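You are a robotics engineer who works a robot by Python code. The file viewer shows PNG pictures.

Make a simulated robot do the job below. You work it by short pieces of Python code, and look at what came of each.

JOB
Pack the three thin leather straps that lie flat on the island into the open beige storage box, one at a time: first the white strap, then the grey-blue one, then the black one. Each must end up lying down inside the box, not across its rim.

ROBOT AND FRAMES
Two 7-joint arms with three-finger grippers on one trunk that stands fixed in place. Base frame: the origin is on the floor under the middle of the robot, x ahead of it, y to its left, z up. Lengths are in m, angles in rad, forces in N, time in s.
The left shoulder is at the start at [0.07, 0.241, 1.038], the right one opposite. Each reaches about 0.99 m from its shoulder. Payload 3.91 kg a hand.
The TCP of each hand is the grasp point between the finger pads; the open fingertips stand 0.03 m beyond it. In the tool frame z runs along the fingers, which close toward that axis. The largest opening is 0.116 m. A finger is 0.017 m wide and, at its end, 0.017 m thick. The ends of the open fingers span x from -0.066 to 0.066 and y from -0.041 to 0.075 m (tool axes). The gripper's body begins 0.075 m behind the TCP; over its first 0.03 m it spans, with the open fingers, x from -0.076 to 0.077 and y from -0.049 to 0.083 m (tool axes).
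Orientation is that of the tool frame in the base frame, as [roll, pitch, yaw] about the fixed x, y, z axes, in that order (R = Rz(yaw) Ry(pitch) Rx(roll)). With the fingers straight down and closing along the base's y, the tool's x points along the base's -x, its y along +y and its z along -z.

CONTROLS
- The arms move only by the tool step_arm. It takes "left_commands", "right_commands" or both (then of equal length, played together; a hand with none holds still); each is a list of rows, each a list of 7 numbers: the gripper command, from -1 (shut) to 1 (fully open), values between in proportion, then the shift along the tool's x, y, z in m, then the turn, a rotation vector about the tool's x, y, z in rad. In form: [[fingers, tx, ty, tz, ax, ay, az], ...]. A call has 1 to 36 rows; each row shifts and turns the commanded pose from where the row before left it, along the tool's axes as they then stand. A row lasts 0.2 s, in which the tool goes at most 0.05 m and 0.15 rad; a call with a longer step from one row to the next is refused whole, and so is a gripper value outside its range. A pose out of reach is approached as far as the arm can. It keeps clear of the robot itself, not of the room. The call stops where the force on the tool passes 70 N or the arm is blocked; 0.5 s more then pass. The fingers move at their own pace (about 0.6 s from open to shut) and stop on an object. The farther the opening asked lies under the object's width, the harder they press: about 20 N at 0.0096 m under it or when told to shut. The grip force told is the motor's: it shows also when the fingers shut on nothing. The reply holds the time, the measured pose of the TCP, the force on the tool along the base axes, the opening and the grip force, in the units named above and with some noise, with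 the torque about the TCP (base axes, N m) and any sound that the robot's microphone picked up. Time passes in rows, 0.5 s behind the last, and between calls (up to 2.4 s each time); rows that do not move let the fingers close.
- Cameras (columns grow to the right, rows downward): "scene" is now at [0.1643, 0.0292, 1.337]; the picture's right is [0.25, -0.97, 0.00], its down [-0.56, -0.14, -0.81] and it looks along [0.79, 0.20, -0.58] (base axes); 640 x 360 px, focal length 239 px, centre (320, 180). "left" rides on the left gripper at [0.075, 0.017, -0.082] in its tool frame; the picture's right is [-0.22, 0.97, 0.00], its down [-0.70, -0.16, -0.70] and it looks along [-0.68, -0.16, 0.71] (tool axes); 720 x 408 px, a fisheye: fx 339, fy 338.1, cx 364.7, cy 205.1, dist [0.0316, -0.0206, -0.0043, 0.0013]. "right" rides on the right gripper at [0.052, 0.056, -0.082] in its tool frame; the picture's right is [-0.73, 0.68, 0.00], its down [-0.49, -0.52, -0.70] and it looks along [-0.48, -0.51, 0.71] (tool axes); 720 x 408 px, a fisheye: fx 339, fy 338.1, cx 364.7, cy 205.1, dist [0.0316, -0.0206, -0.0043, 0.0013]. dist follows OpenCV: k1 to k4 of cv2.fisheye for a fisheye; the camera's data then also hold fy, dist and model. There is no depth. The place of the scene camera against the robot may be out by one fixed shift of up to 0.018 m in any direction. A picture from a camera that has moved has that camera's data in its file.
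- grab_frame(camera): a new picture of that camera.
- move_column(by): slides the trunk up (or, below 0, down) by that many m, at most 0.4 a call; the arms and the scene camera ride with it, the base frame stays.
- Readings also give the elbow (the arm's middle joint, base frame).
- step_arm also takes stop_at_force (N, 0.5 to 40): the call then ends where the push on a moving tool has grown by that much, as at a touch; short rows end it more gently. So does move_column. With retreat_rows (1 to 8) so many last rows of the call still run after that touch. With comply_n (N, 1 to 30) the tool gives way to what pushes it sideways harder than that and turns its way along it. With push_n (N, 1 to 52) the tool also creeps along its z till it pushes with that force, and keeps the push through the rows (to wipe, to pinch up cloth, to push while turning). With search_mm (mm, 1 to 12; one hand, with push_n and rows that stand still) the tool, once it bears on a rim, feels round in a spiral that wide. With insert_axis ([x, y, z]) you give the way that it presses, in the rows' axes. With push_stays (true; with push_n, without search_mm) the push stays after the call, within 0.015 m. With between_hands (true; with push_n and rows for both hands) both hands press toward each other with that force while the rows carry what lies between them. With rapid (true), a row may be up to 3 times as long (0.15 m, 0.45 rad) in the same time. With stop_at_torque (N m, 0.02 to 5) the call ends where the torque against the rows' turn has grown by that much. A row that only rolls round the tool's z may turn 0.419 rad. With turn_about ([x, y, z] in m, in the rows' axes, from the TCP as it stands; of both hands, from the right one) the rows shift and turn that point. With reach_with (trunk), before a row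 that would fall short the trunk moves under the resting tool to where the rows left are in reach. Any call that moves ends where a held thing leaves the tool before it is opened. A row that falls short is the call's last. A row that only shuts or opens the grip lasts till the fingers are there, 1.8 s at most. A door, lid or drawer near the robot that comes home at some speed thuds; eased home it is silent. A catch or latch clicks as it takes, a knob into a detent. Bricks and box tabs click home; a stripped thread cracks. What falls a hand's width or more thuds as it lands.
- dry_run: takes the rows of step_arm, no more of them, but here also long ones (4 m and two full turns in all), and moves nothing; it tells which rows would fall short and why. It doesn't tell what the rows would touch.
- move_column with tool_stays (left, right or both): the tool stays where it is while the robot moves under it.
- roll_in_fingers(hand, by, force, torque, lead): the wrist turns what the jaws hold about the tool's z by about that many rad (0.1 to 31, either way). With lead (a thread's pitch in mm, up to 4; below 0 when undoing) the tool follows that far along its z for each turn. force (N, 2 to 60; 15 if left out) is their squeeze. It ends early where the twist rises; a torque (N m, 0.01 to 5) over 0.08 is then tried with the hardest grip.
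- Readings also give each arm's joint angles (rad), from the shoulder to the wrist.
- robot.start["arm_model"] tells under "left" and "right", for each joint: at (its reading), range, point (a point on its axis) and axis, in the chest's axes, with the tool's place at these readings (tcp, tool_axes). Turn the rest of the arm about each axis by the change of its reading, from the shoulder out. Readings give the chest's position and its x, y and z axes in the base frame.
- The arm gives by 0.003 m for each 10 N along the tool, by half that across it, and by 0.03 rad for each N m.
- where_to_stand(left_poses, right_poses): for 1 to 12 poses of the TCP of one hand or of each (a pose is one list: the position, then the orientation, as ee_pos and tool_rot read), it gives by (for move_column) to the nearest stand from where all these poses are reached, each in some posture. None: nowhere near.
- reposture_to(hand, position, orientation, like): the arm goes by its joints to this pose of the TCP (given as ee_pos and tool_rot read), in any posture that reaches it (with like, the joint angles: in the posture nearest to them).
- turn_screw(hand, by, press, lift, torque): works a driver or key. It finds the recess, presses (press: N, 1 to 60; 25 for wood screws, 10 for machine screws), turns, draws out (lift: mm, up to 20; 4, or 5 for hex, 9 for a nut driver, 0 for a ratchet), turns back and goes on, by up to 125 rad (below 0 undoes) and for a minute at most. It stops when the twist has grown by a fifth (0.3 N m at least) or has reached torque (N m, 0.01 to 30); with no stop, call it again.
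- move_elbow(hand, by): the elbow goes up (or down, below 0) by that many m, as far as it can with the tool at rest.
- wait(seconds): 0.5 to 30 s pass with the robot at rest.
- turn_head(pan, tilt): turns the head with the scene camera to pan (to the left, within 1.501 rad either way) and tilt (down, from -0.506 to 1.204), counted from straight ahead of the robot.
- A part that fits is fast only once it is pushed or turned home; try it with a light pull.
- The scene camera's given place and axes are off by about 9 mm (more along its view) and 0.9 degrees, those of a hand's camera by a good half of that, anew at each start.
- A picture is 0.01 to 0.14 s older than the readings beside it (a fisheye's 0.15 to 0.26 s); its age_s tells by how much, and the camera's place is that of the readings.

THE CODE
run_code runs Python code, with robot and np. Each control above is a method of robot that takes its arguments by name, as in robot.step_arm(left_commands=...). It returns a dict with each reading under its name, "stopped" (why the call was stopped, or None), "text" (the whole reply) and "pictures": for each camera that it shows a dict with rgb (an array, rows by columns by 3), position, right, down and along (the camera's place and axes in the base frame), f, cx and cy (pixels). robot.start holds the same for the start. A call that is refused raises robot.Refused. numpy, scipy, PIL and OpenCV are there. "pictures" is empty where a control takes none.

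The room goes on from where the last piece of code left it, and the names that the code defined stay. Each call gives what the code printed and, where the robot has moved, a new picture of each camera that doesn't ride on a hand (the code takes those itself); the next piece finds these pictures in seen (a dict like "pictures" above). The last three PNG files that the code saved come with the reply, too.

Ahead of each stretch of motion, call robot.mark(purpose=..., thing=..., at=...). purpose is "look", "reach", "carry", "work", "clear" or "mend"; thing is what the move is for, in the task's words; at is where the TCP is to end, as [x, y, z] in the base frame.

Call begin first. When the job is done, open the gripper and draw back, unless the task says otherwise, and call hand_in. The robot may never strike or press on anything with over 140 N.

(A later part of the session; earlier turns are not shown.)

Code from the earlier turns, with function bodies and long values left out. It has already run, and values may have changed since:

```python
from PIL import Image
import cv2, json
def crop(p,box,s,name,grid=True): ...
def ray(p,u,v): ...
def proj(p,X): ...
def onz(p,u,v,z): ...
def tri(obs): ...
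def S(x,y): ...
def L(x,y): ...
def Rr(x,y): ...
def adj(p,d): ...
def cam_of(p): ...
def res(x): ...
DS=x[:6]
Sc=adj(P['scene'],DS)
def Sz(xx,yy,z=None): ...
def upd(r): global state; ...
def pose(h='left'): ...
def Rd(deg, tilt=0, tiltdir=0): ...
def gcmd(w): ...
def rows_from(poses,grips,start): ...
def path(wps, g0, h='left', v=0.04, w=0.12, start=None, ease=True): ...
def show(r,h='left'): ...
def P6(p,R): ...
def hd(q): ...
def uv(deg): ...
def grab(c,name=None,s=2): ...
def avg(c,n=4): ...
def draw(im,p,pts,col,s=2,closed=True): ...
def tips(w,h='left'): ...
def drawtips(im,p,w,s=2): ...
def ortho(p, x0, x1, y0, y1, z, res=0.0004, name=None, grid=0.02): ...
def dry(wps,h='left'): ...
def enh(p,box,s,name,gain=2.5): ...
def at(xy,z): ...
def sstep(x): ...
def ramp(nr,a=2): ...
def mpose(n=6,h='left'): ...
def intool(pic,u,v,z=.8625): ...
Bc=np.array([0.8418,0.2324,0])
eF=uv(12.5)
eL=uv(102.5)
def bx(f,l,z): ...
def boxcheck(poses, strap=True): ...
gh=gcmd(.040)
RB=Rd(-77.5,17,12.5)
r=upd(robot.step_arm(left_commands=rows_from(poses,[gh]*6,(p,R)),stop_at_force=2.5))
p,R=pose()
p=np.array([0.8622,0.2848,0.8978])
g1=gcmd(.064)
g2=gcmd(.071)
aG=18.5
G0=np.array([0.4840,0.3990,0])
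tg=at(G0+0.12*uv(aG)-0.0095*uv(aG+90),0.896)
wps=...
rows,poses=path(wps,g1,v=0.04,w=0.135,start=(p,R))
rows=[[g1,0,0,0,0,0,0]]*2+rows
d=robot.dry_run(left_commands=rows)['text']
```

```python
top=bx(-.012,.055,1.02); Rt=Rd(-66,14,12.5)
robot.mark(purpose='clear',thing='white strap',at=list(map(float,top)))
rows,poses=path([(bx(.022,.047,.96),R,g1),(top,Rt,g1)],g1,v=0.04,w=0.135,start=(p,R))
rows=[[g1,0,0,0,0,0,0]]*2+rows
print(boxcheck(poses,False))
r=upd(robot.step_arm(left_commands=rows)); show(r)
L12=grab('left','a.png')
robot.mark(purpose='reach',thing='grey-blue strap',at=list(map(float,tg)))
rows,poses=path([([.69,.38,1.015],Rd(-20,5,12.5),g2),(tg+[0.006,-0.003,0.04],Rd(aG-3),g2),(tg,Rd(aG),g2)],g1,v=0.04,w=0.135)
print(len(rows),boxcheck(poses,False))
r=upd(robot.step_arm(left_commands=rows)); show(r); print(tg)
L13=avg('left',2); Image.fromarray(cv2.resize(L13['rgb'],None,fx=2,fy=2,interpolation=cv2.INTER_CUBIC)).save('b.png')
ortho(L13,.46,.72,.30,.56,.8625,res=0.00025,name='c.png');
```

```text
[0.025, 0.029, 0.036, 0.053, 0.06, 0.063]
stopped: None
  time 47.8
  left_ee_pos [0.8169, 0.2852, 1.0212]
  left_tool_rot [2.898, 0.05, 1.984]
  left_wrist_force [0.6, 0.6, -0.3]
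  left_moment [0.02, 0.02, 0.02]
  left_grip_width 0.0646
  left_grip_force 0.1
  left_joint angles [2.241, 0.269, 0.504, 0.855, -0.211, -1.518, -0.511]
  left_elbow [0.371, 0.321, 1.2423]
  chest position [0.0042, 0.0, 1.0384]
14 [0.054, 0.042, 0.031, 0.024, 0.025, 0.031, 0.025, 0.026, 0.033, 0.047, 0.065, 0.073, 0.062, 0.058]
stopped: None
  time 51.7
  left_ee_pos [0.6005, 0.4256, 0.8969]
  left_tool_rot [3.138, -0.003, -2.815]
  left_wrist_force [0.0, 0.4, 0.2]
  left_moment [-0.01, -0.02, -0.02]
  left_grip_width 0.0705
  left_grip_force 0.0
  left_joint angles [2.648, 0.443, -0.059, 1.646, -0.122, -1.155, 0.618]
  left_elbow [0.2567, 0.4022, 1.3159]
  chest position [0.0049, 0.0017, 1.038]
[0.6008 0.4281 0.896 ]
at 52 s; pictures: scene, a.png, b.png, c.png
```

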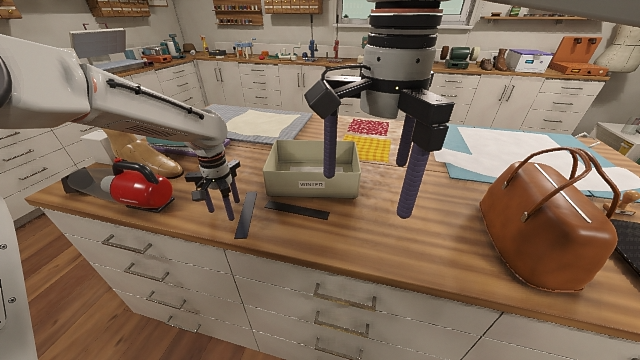

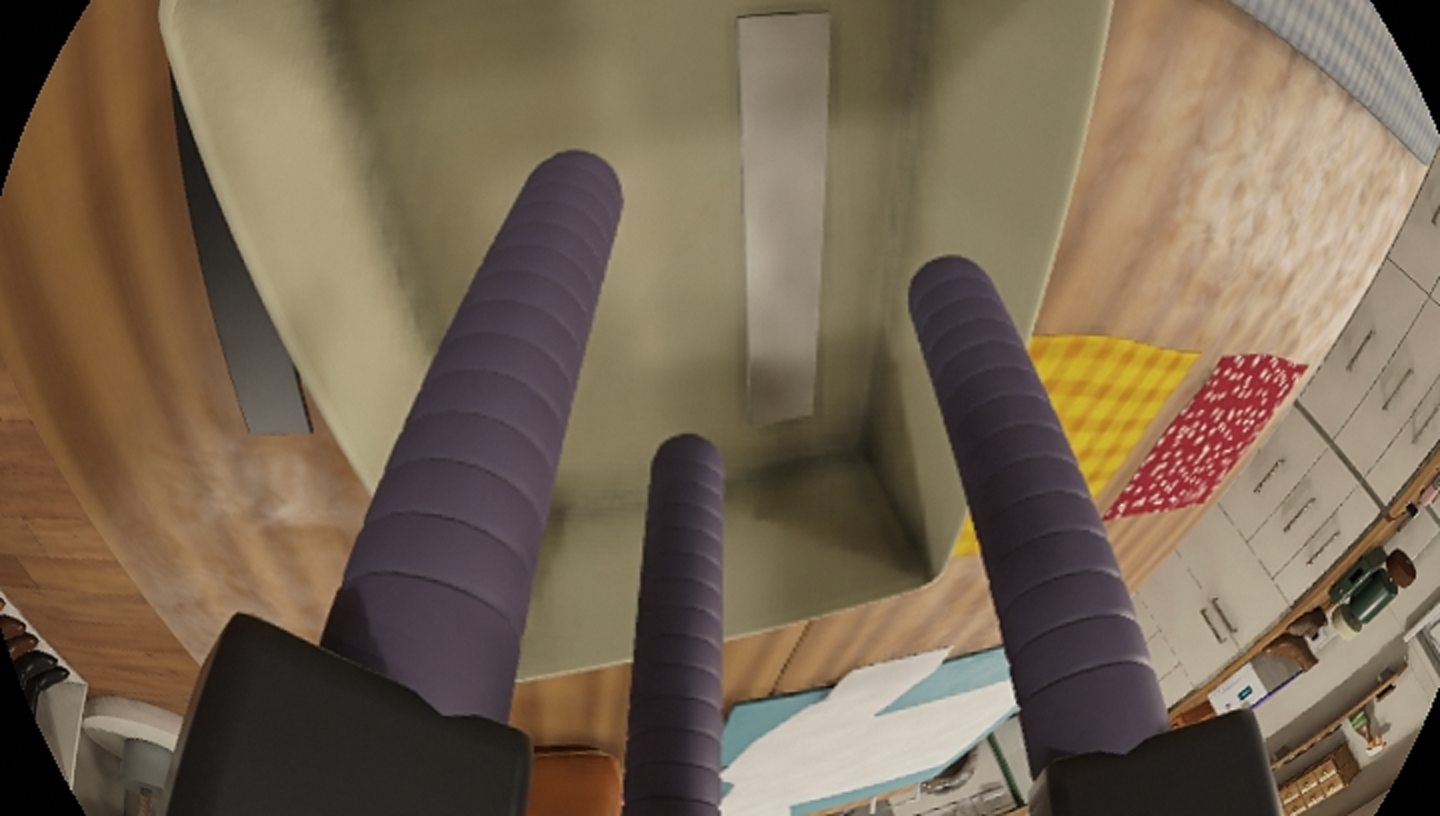

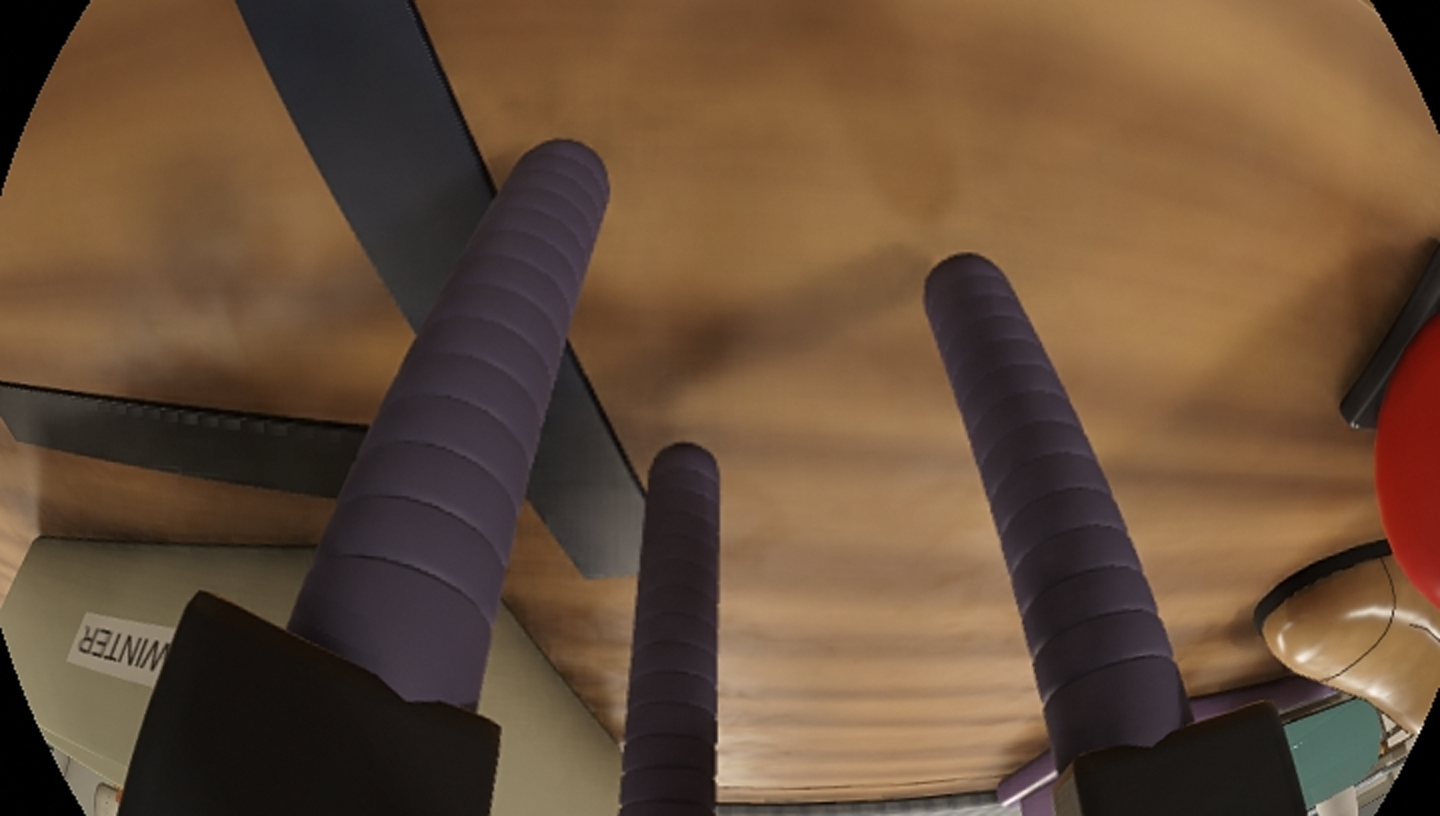

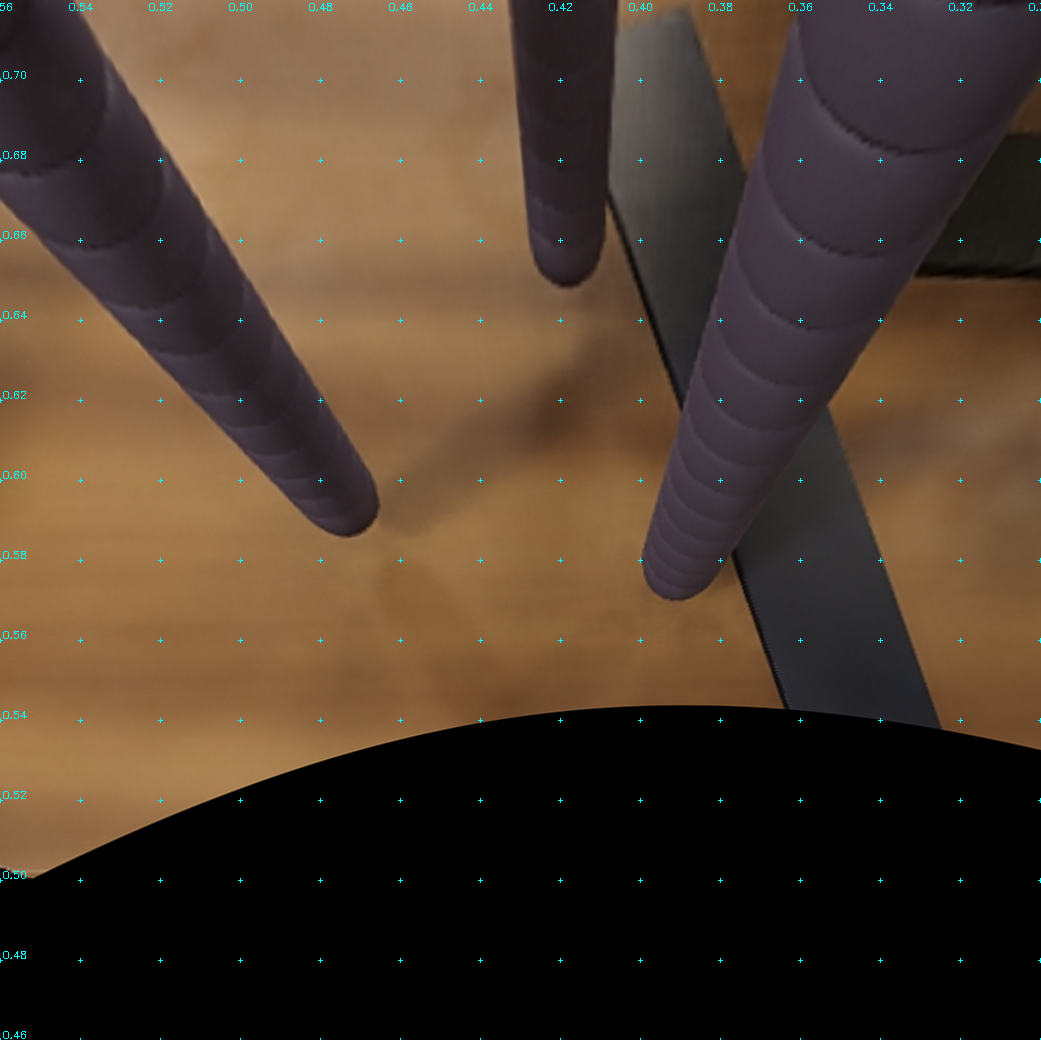

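```python
print(r['text'])
S5=avg('scene',4); Sa=adj(S5,DS)
im=ortho(Sa,.46,.80,.04,.52,.8625,res=0.0004,name='a.png')
crop(S5,(195,130,375,275),7,'b.png')
R5=grab('right','c.png')
```

```text
time: 51.7
left_ee_pos: [0.6005, 0.4256, 0.8969]
left_tool_rot: [3.138, -0.003, -2.815]
left_wrist_force: [0.0, 0.4, 0.2]
left_moment: [-0.01, -0.02, -0.02]
left_grip_width: 0.0705
left_grip_force: 0.0
left_joint angles: [2.648, 0.443, -0.059, 1.646, -0.122, -1.155, 0.618]
left_elbow: [0.2567, 0.4022, 1.3159]
right_ee_pos: [0.436, 0.0225, 1.1879]
right_tool_rot: [-3.141, -0.003, 3.141]
right_wrist_force: [0.3, -0.1, 0.1]
right_moment: [0.0, -0.01, 0.02]
right_grip_width: 0.1157
right_grip_force: 0.1
right_joint angles: [2.51, 0.335, 1.407, 1.573, 1.703, 2.155, -2.653]
right_elbow: [0.2871, -0.3341, 1.3239]
left joints allow a turn about the tool's z of: [4.363, -3.142]
trunk travel left (down, up): [-0.575, 0.265]
chest position: [0.0049, 0.0017, 1.038]
chest axes: [[1.0, 0.0, -0.0036], [0.0, 1.0, -0.0012], [0.0036, 0.0012, 1.0]]
head pan, tilt: [0.248, 0.614]
at 52 s; pictures: a.png, b.png, c.png
```

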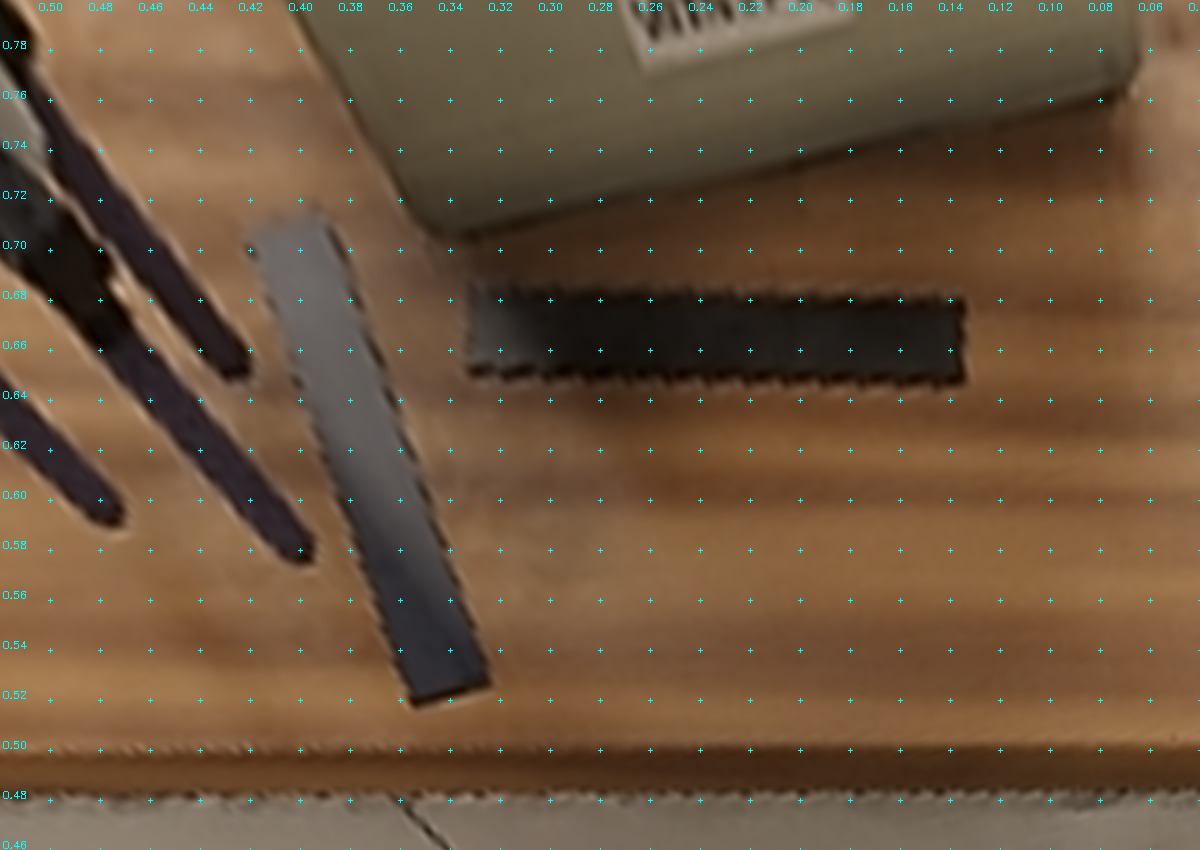

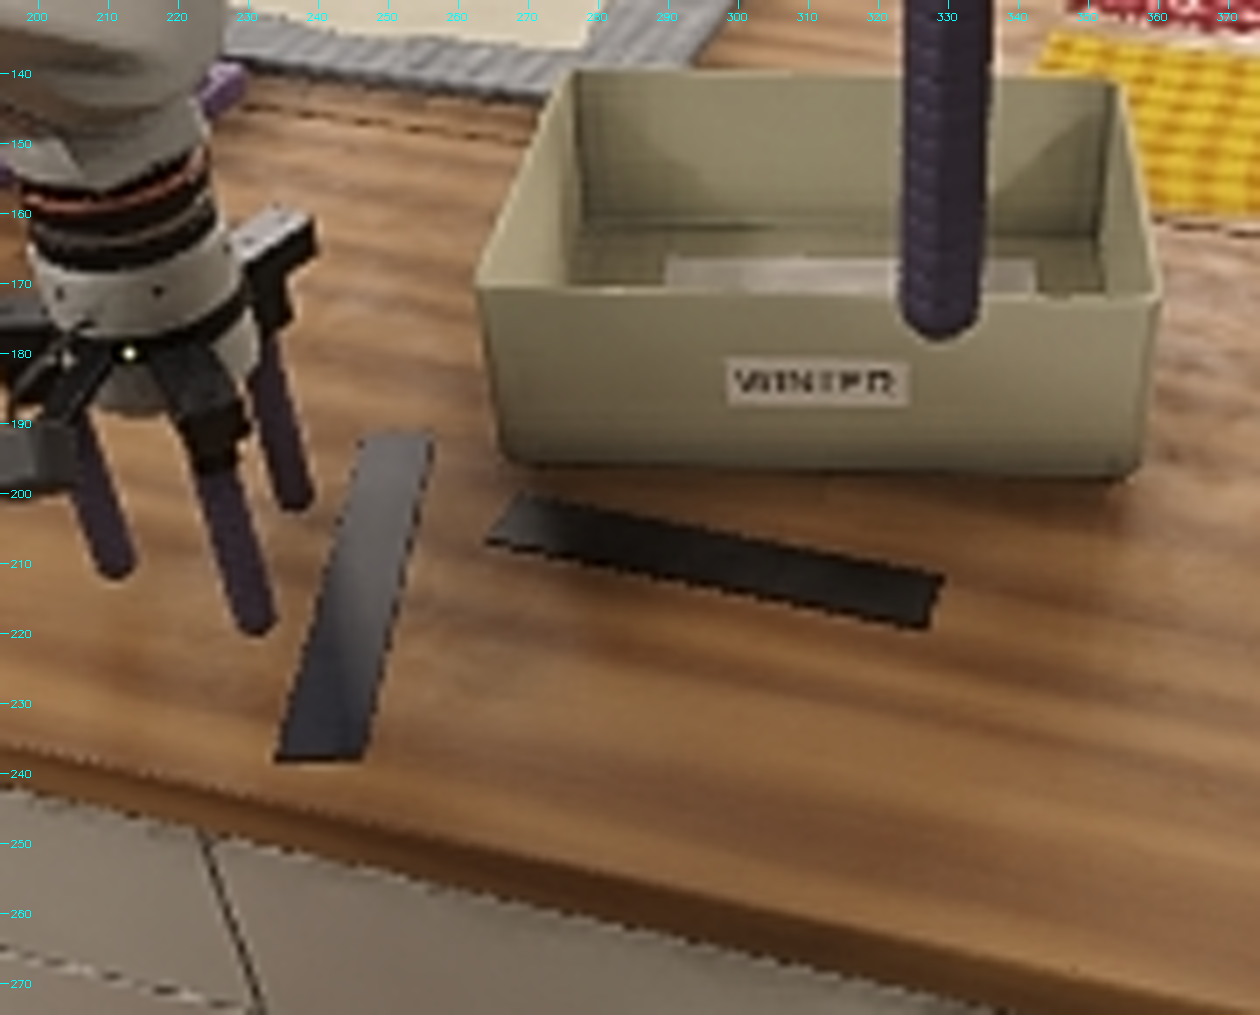

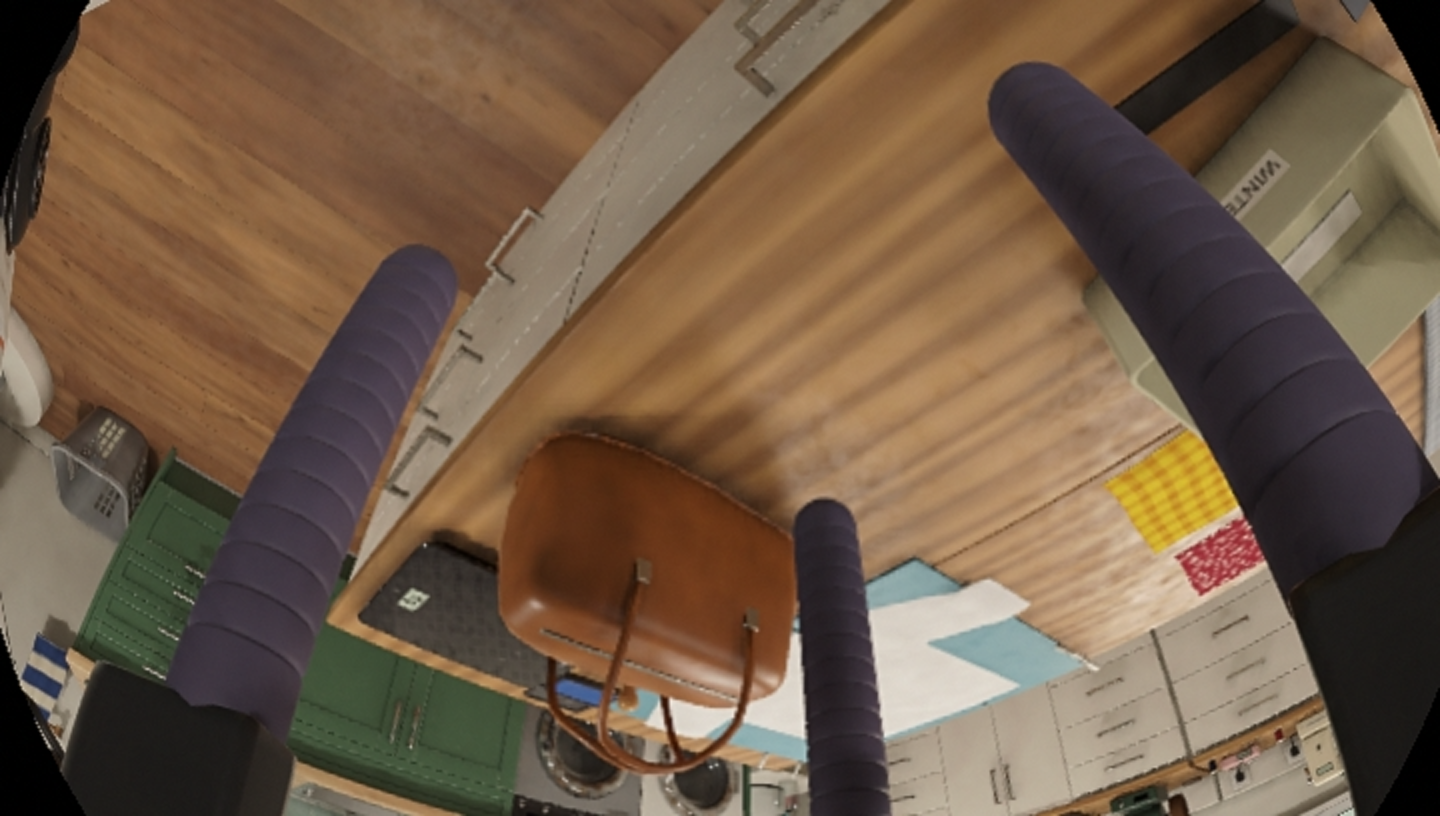

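```python
def Sz2(xx,yy,z): return onz(Sa,195+xx/7-.5,130+yy/7-.5,z)
def Sz1(xx,yy,z): return onz(Sc,195+xx/7-.5,130+yy/7-.5,z)
old=np.array([Sz1(*a,.9588) for a in((470,284),(1152,295),(563,70),(1110,78))]); new=np.array([Sz2(*a,.9588) for a in((476,286),(1162,298),(571,71),(1118,81))])
print(new-old)
Bc=Bc+at((new-old).mean(0),0); aB=12.0; eF=uv(aB); eL=uv(aB+90)
aG=19.4; G0=0.6064*uv(19.3)+0.1455*uv(109.3)
tg=at(G0+0.12*uv(aG)-0.0092*uv(aG+90),0.895)
p,R=pose()
fr=[0,.15,.5,.85,1,1]; zz=[.903,.908,.909,.907,.901,.895]
poses=[(at(p+f*(tg-p),z),Rd(18.6+.8*f)) for f,z in zip(fr,zz)]
print(tg,boxcheck(poses,False))
robot.mark(purpose='mend',thing='grey-blue strap',at=list(map(float,tg)))
g2=gcmd(.066)
r=upd(robot.step_arm(left_commands=rows_from(poses,[g2]*6,(p,R)))); show(r)
L14=avg('left',2); Image.fromarray(cv2.resize(L14['rgb'],None,fx=2,fy=2,interpolation=cv2.INTER_CUBIC)).save('a.png')
ortho(L14,.50,.76,.26,.52,.8625,res=0.00025,name='b.png');
```

```text
[[-0.0007 -0.0034  0.    ]
 [-0.0011 -0.0046  0.    ]
 [-0.     -0.005   0.    ]
 [-0.0025 -0.0049  0.    ]]
[0.6405 0.3689 0.895 ] [0.061, 0.053, 0.034, 0.022, 0.018, 0.012]
stopped: None
  time 53.1
  left_ee_pos [0.6413, 0.3694, 0.895]
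  left_tool_rot [-3.137, 0.0, -2.807]
  left_wrist_force [0.3, 0.4, 0.4]
  left_moment [-0.01, 0.0, 0.03]
  left_grip_width 0.0663
  left_grip_force 0.0
  left_joint angles [2.545, 0.346, 0.031, 1.555, -0.038, -1.171, 0.682]
  left_elbow [0.2951, 0.3663, 1.3099]
  chest position [0.0052, 0.0015, 1.038]
at 53 s; pictures: scene, a.png, b.png
```

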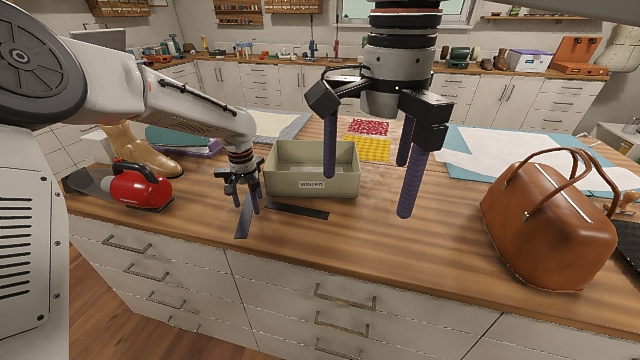

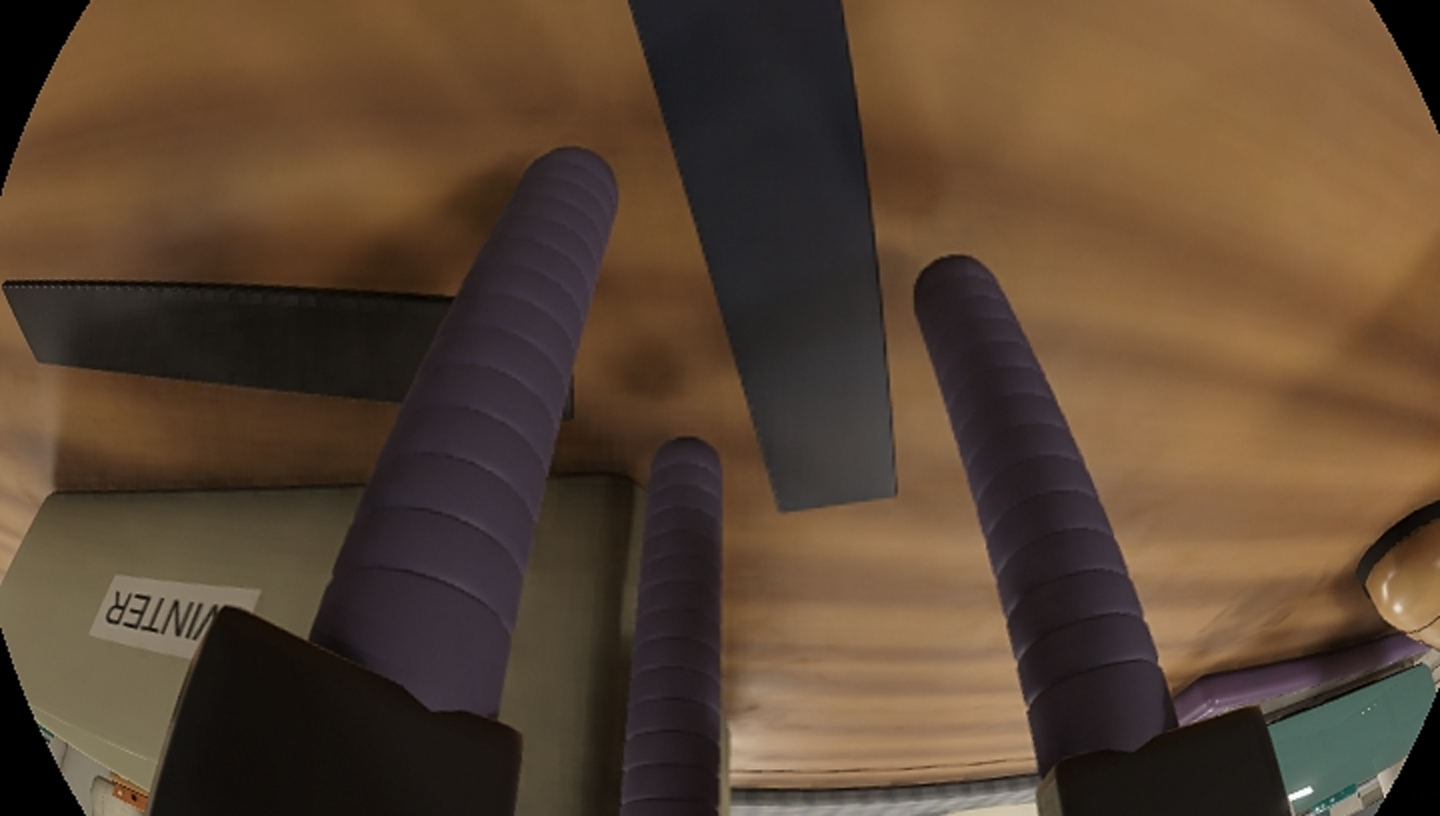

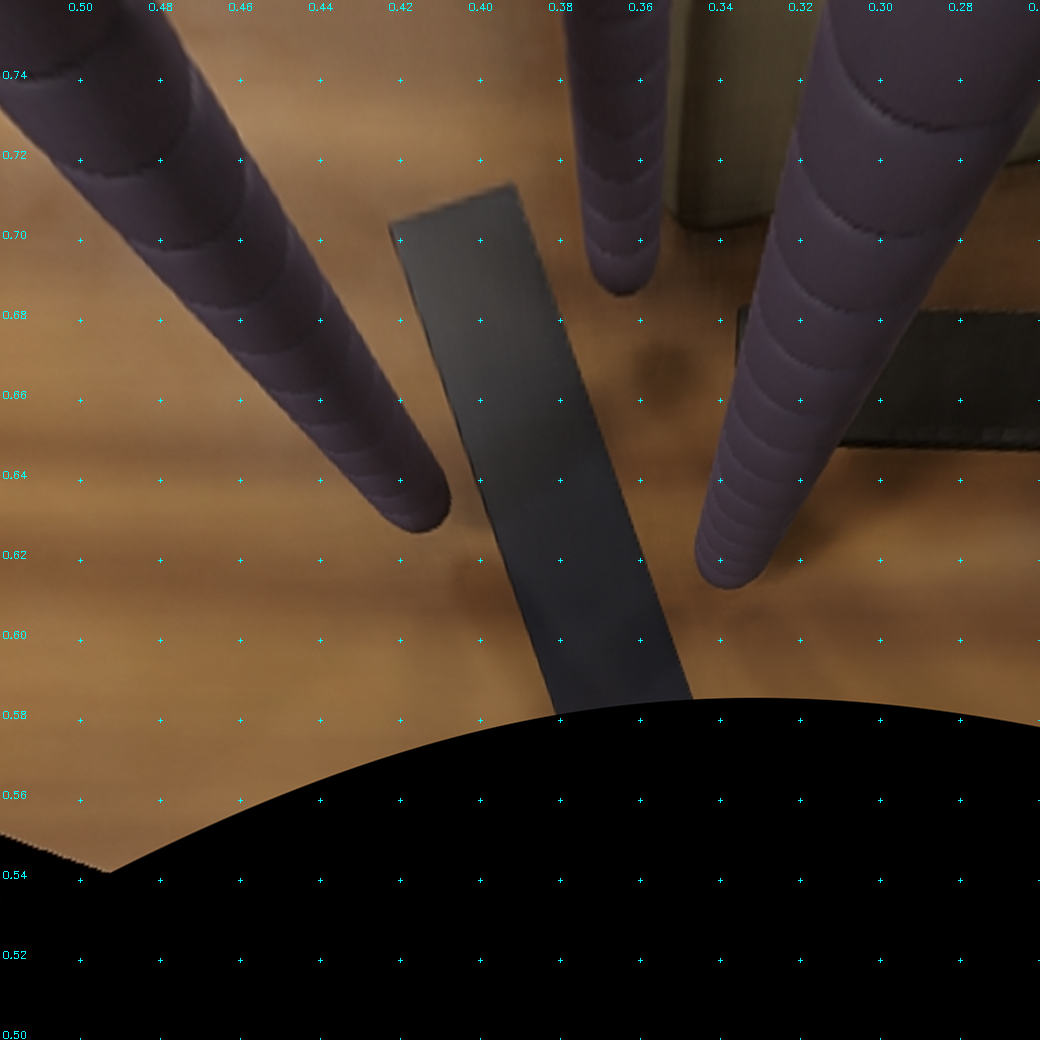

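```python
p,R=pose(); a0=19.4
piv0=at(p,0)+0.0073*uv(a0+90)
dist=(piv0[0]-0.5445)/uv(a0)[0]
end=p-dist*uv(a0)
robot.mark(purpose='work',thing='grey-blue strap',at=[float(end[0]),float(end[1]),0.891])
gw=gcmd(.038)
rows=[[gcmd(.060),0,0,0.003,0,0,0],[gcmd(.050),0,0,0.001,0,0,0],[gw,0,0,0,0,0,0]]+[[gw,float(dist*f),0,0,0,0,0] for f in np.diff(np.r_[0,ramp(7)])]
r=upd(robot.step_arm(left_commands=rows,push_n=4)); show(r); print(end)
L15=avg('left',2); Image.fromarray(cv2.resize(L15['rgb'],None,fx=2,fy=2,interpolation=cv2.INTER_CUBIC)).save('a.png')
ortho(L15,.46,.72,.22,.48,.8625,res=0.00025,name='b.png');
```

```text
stopped: None
  time 55.7
  left_ee_pos [0.5475, 0.335, 0.8928]
  left_tool_rot [-3.138, -0.001, -2.804]
  left_wrist_force [0.5, 0.0, 5.7]
  left_moment [-0.03, -0.04, 0.02]
  left_grip_width 0.0384
  left_grip_force 0.1
  left_joint angles [2.761, 0.311, -0.031, 1.916, -0.099, -0.991, 0.696]
  left_elbow [0.2263, 0.3585, 1.3528]
  chest position [0.003, 0.0011, 1.0386]
[0.5469 0.3362 0.895 ]
at 56 s; pictures: scene, a.png, b.png
```

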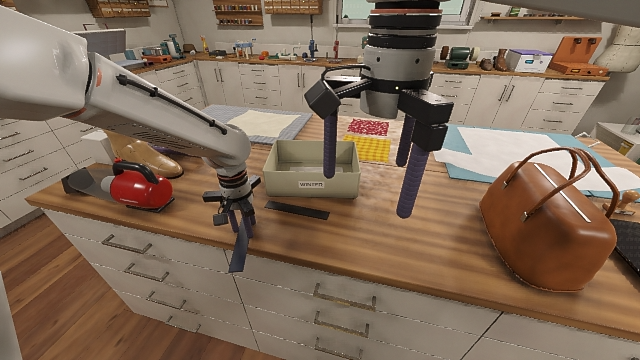

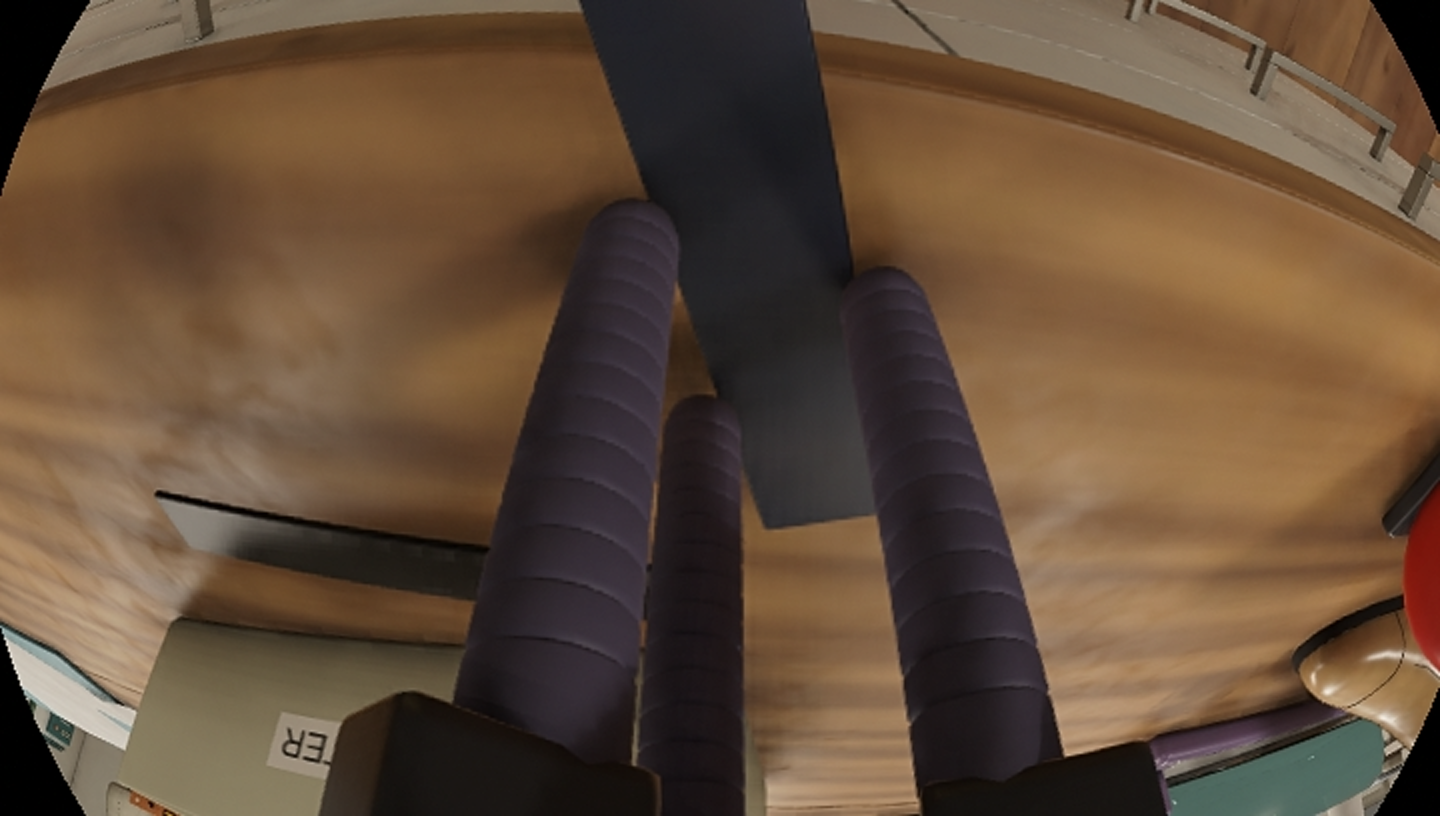

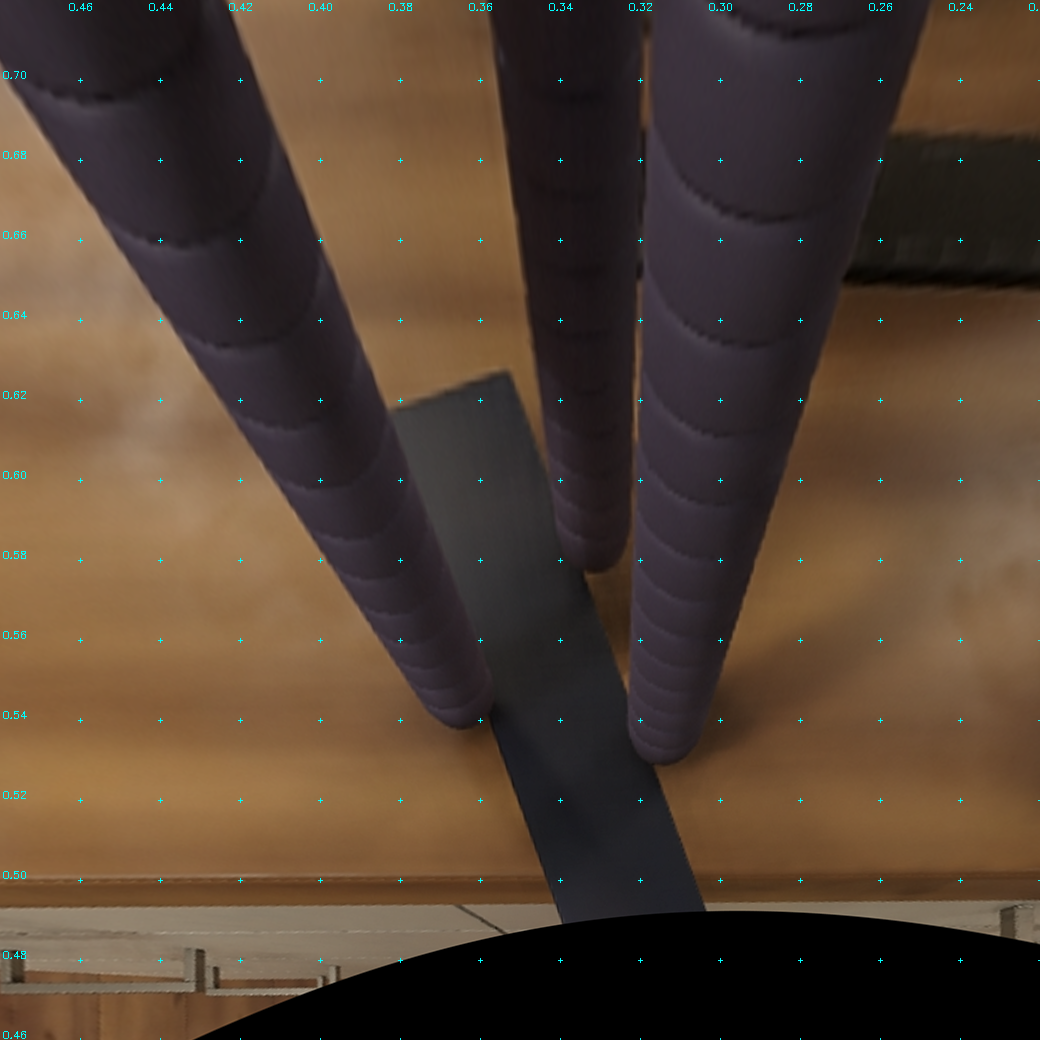

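```python
p,R=pose(); a0=19.6
piv0=at(p,0)+0.0073*uv(a0+90)
piv1=np.array([0.5438,piv0[1],0])
N=9; f=np.r_[0,ramp(N)]
ang=a0+(-30-a0)*f
tcp=[at(piv0+f[i]*(piv1-piv0)-0.0073*uv(ang[i]+90),p[2]) for i in range(N+1)]
gc=gcmd(0.0414)
rows=[[gc,0,0,0,0,0,0]]+rows_from([(tcp[i],Rd(ang[i])) for i in range(1,N+1)],[gc]*N,(tcp[0],Rd(a0)))
robot.mark(purpose='work',thing='grey-blue strap',at=list(map(float,tcp[-1])))
r=upd(robot.step_arm(left_commands=rows,push_n=3)); show(r); print(tcp[-1])
L16=avg('left',2); Image.fromarray(cv2.resize(L16['rgb'],None,fx=2,fy=2,interpolation=cv2.INTER_CUBIC)).save('a.png')
ortho(L16,.42,.68,.20,.46,.8625,res=0.00025,name='b.png')
ortho(adj(avg('scene',2),DS),.42,.68,.20,.46,.8625,res=0.00025,name='c.png');
```

```text
stopped: None
  time 58.0
  left_ee_pos [0.5398, 0.3348, 0.891]
  left_tool_rot [-3.142, -0.006, 2.618]
  left_wrist_force [0.6, -1.8, 4.0]
  left_moment [0.06, 0.08, 0.09]
  left_grip_width 0.0415
  left_grip_force 0.2
  left_joint angles [2.77, 0.51, 0.096, 1.939, -0.353, -1.103, 0.096]
  left_elbow [0.2145, 0.4197, 1.3312]
  chest position [0.003, 0.0014, 1.0386]
[0.5401 0.3356 0.8928]
at 58 s; pictures: scene, a.png, b.png, c.png
```

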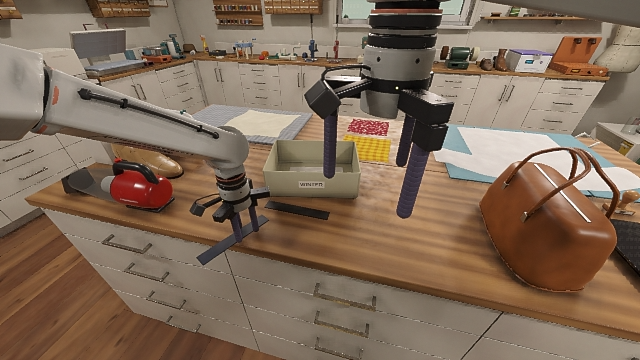

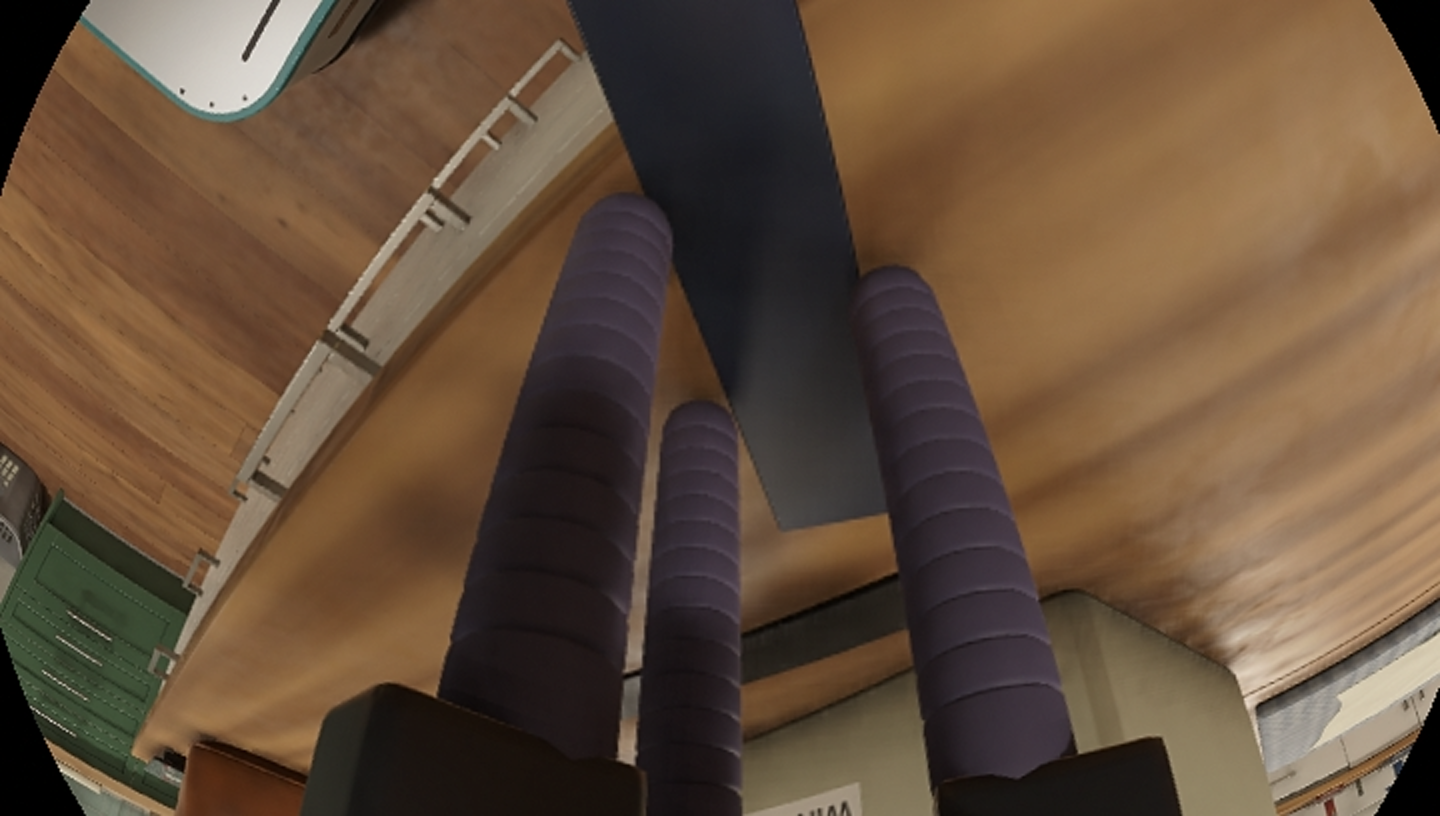

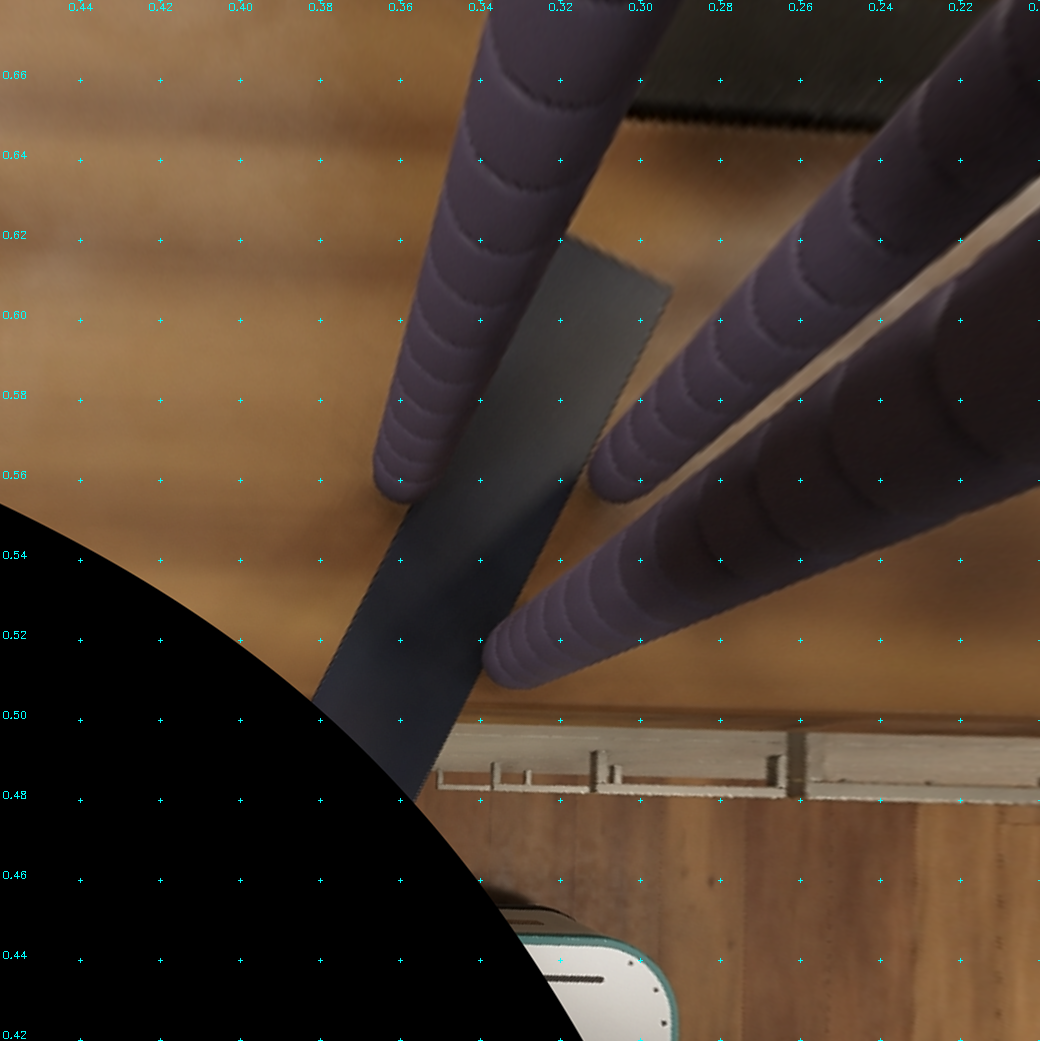

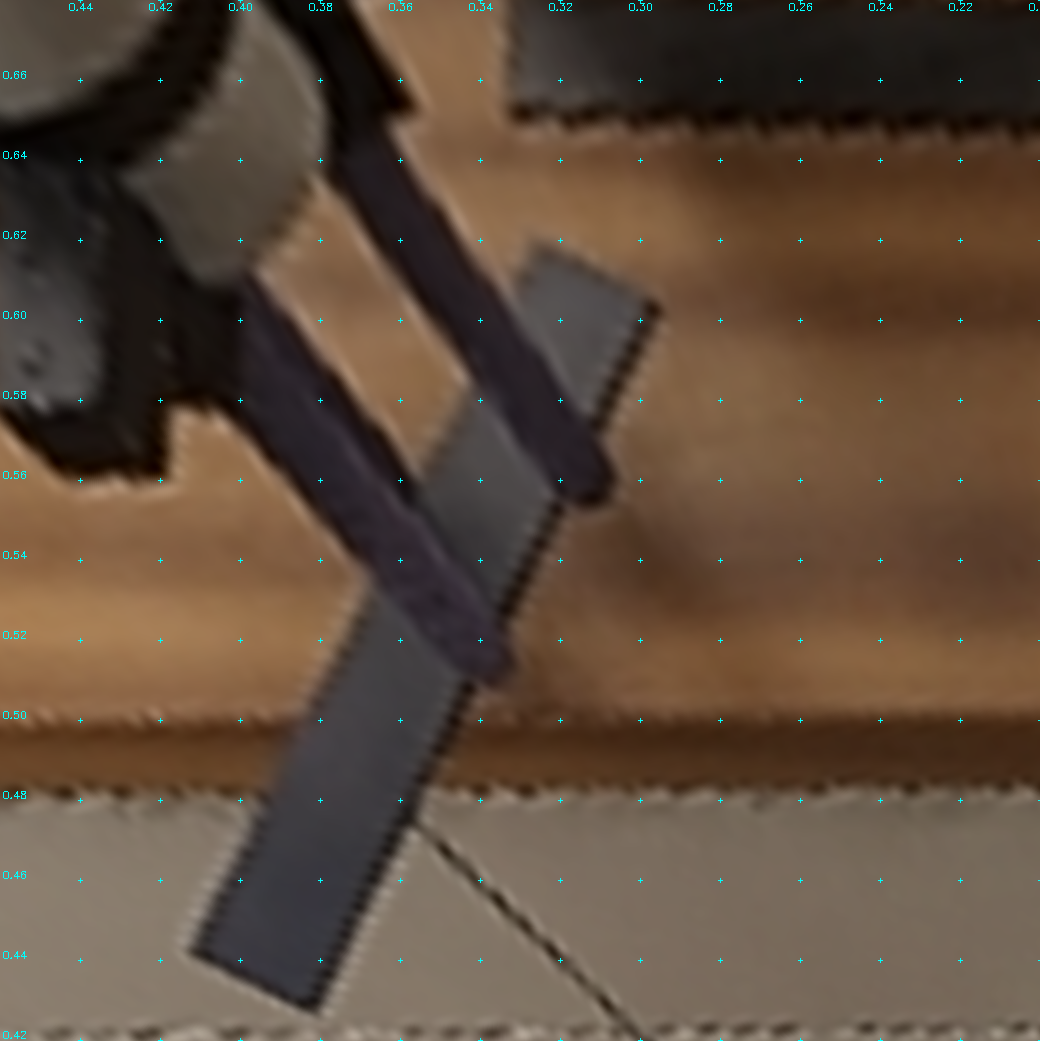

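```python
def edge_reach(aS,xg,thing,ZG=0.878):
    p,R=pose()
    c0=at(p,0)+0.0073*uv(-30+90)
    line=c0-0.0097*uv(aS+90)
    tgt=line+uv(aS)*(xg-line[0])/uv(aS)[0]
    go=gcmd(0.063)
    robot.mark(purpose='reach',thing=thing,at=[float(tgt[0]),float(tgt[1]),ZG])
    fr=[0,0.12,0.4,0.72,0.93,1,1,1]; zz=[.895,.897,.897,.897,.896,.892,.884,ZG]
    poses=[(at(p+f*(tgt-p),z),Rd(-30+(aS+30)*min(1,2*f))) for f,z in zip(fr,zz)]
    r=upd(robot.step_arm(left_commands=rows_from(poses,[go]*8,(at(p,0.8905),Rd(-30))))); show(r); print(tgt)
    return r
r=edge_reach(-27.3,0.4675,'grey-blue strap')
L17=avg('left',2); Image.fromarray(cv2.resize(L17['rgb'],None,fx=2,fy=2,interpolation=cv2.INTER_CUBIC)).save('a.png')
```

```text
stopped: None
  time 60.1
  left_ee_pos [0.4684, 0.371, 0.8777]
  left_tool_rot [-3.14, -0.001, 2.663]
  left_wrist_force [-0.9, 0.6, -0.3]
  left_moment [0.01, -0.02, 0.02]
  left_grip_width 0.0626
  left_grip_force 0.1
  left_joint angles [2.934, 0.426, -0.154, 2.143, -0.305, -0.915, -0.087]
  left_elbow [0.1716, 0.3964, 1.3584]
  chest position [0.0048, 0.0006, 1.0377]
[0.4675 0.3694 0.    ]
at 60 s; pictures: scene, a.png
```

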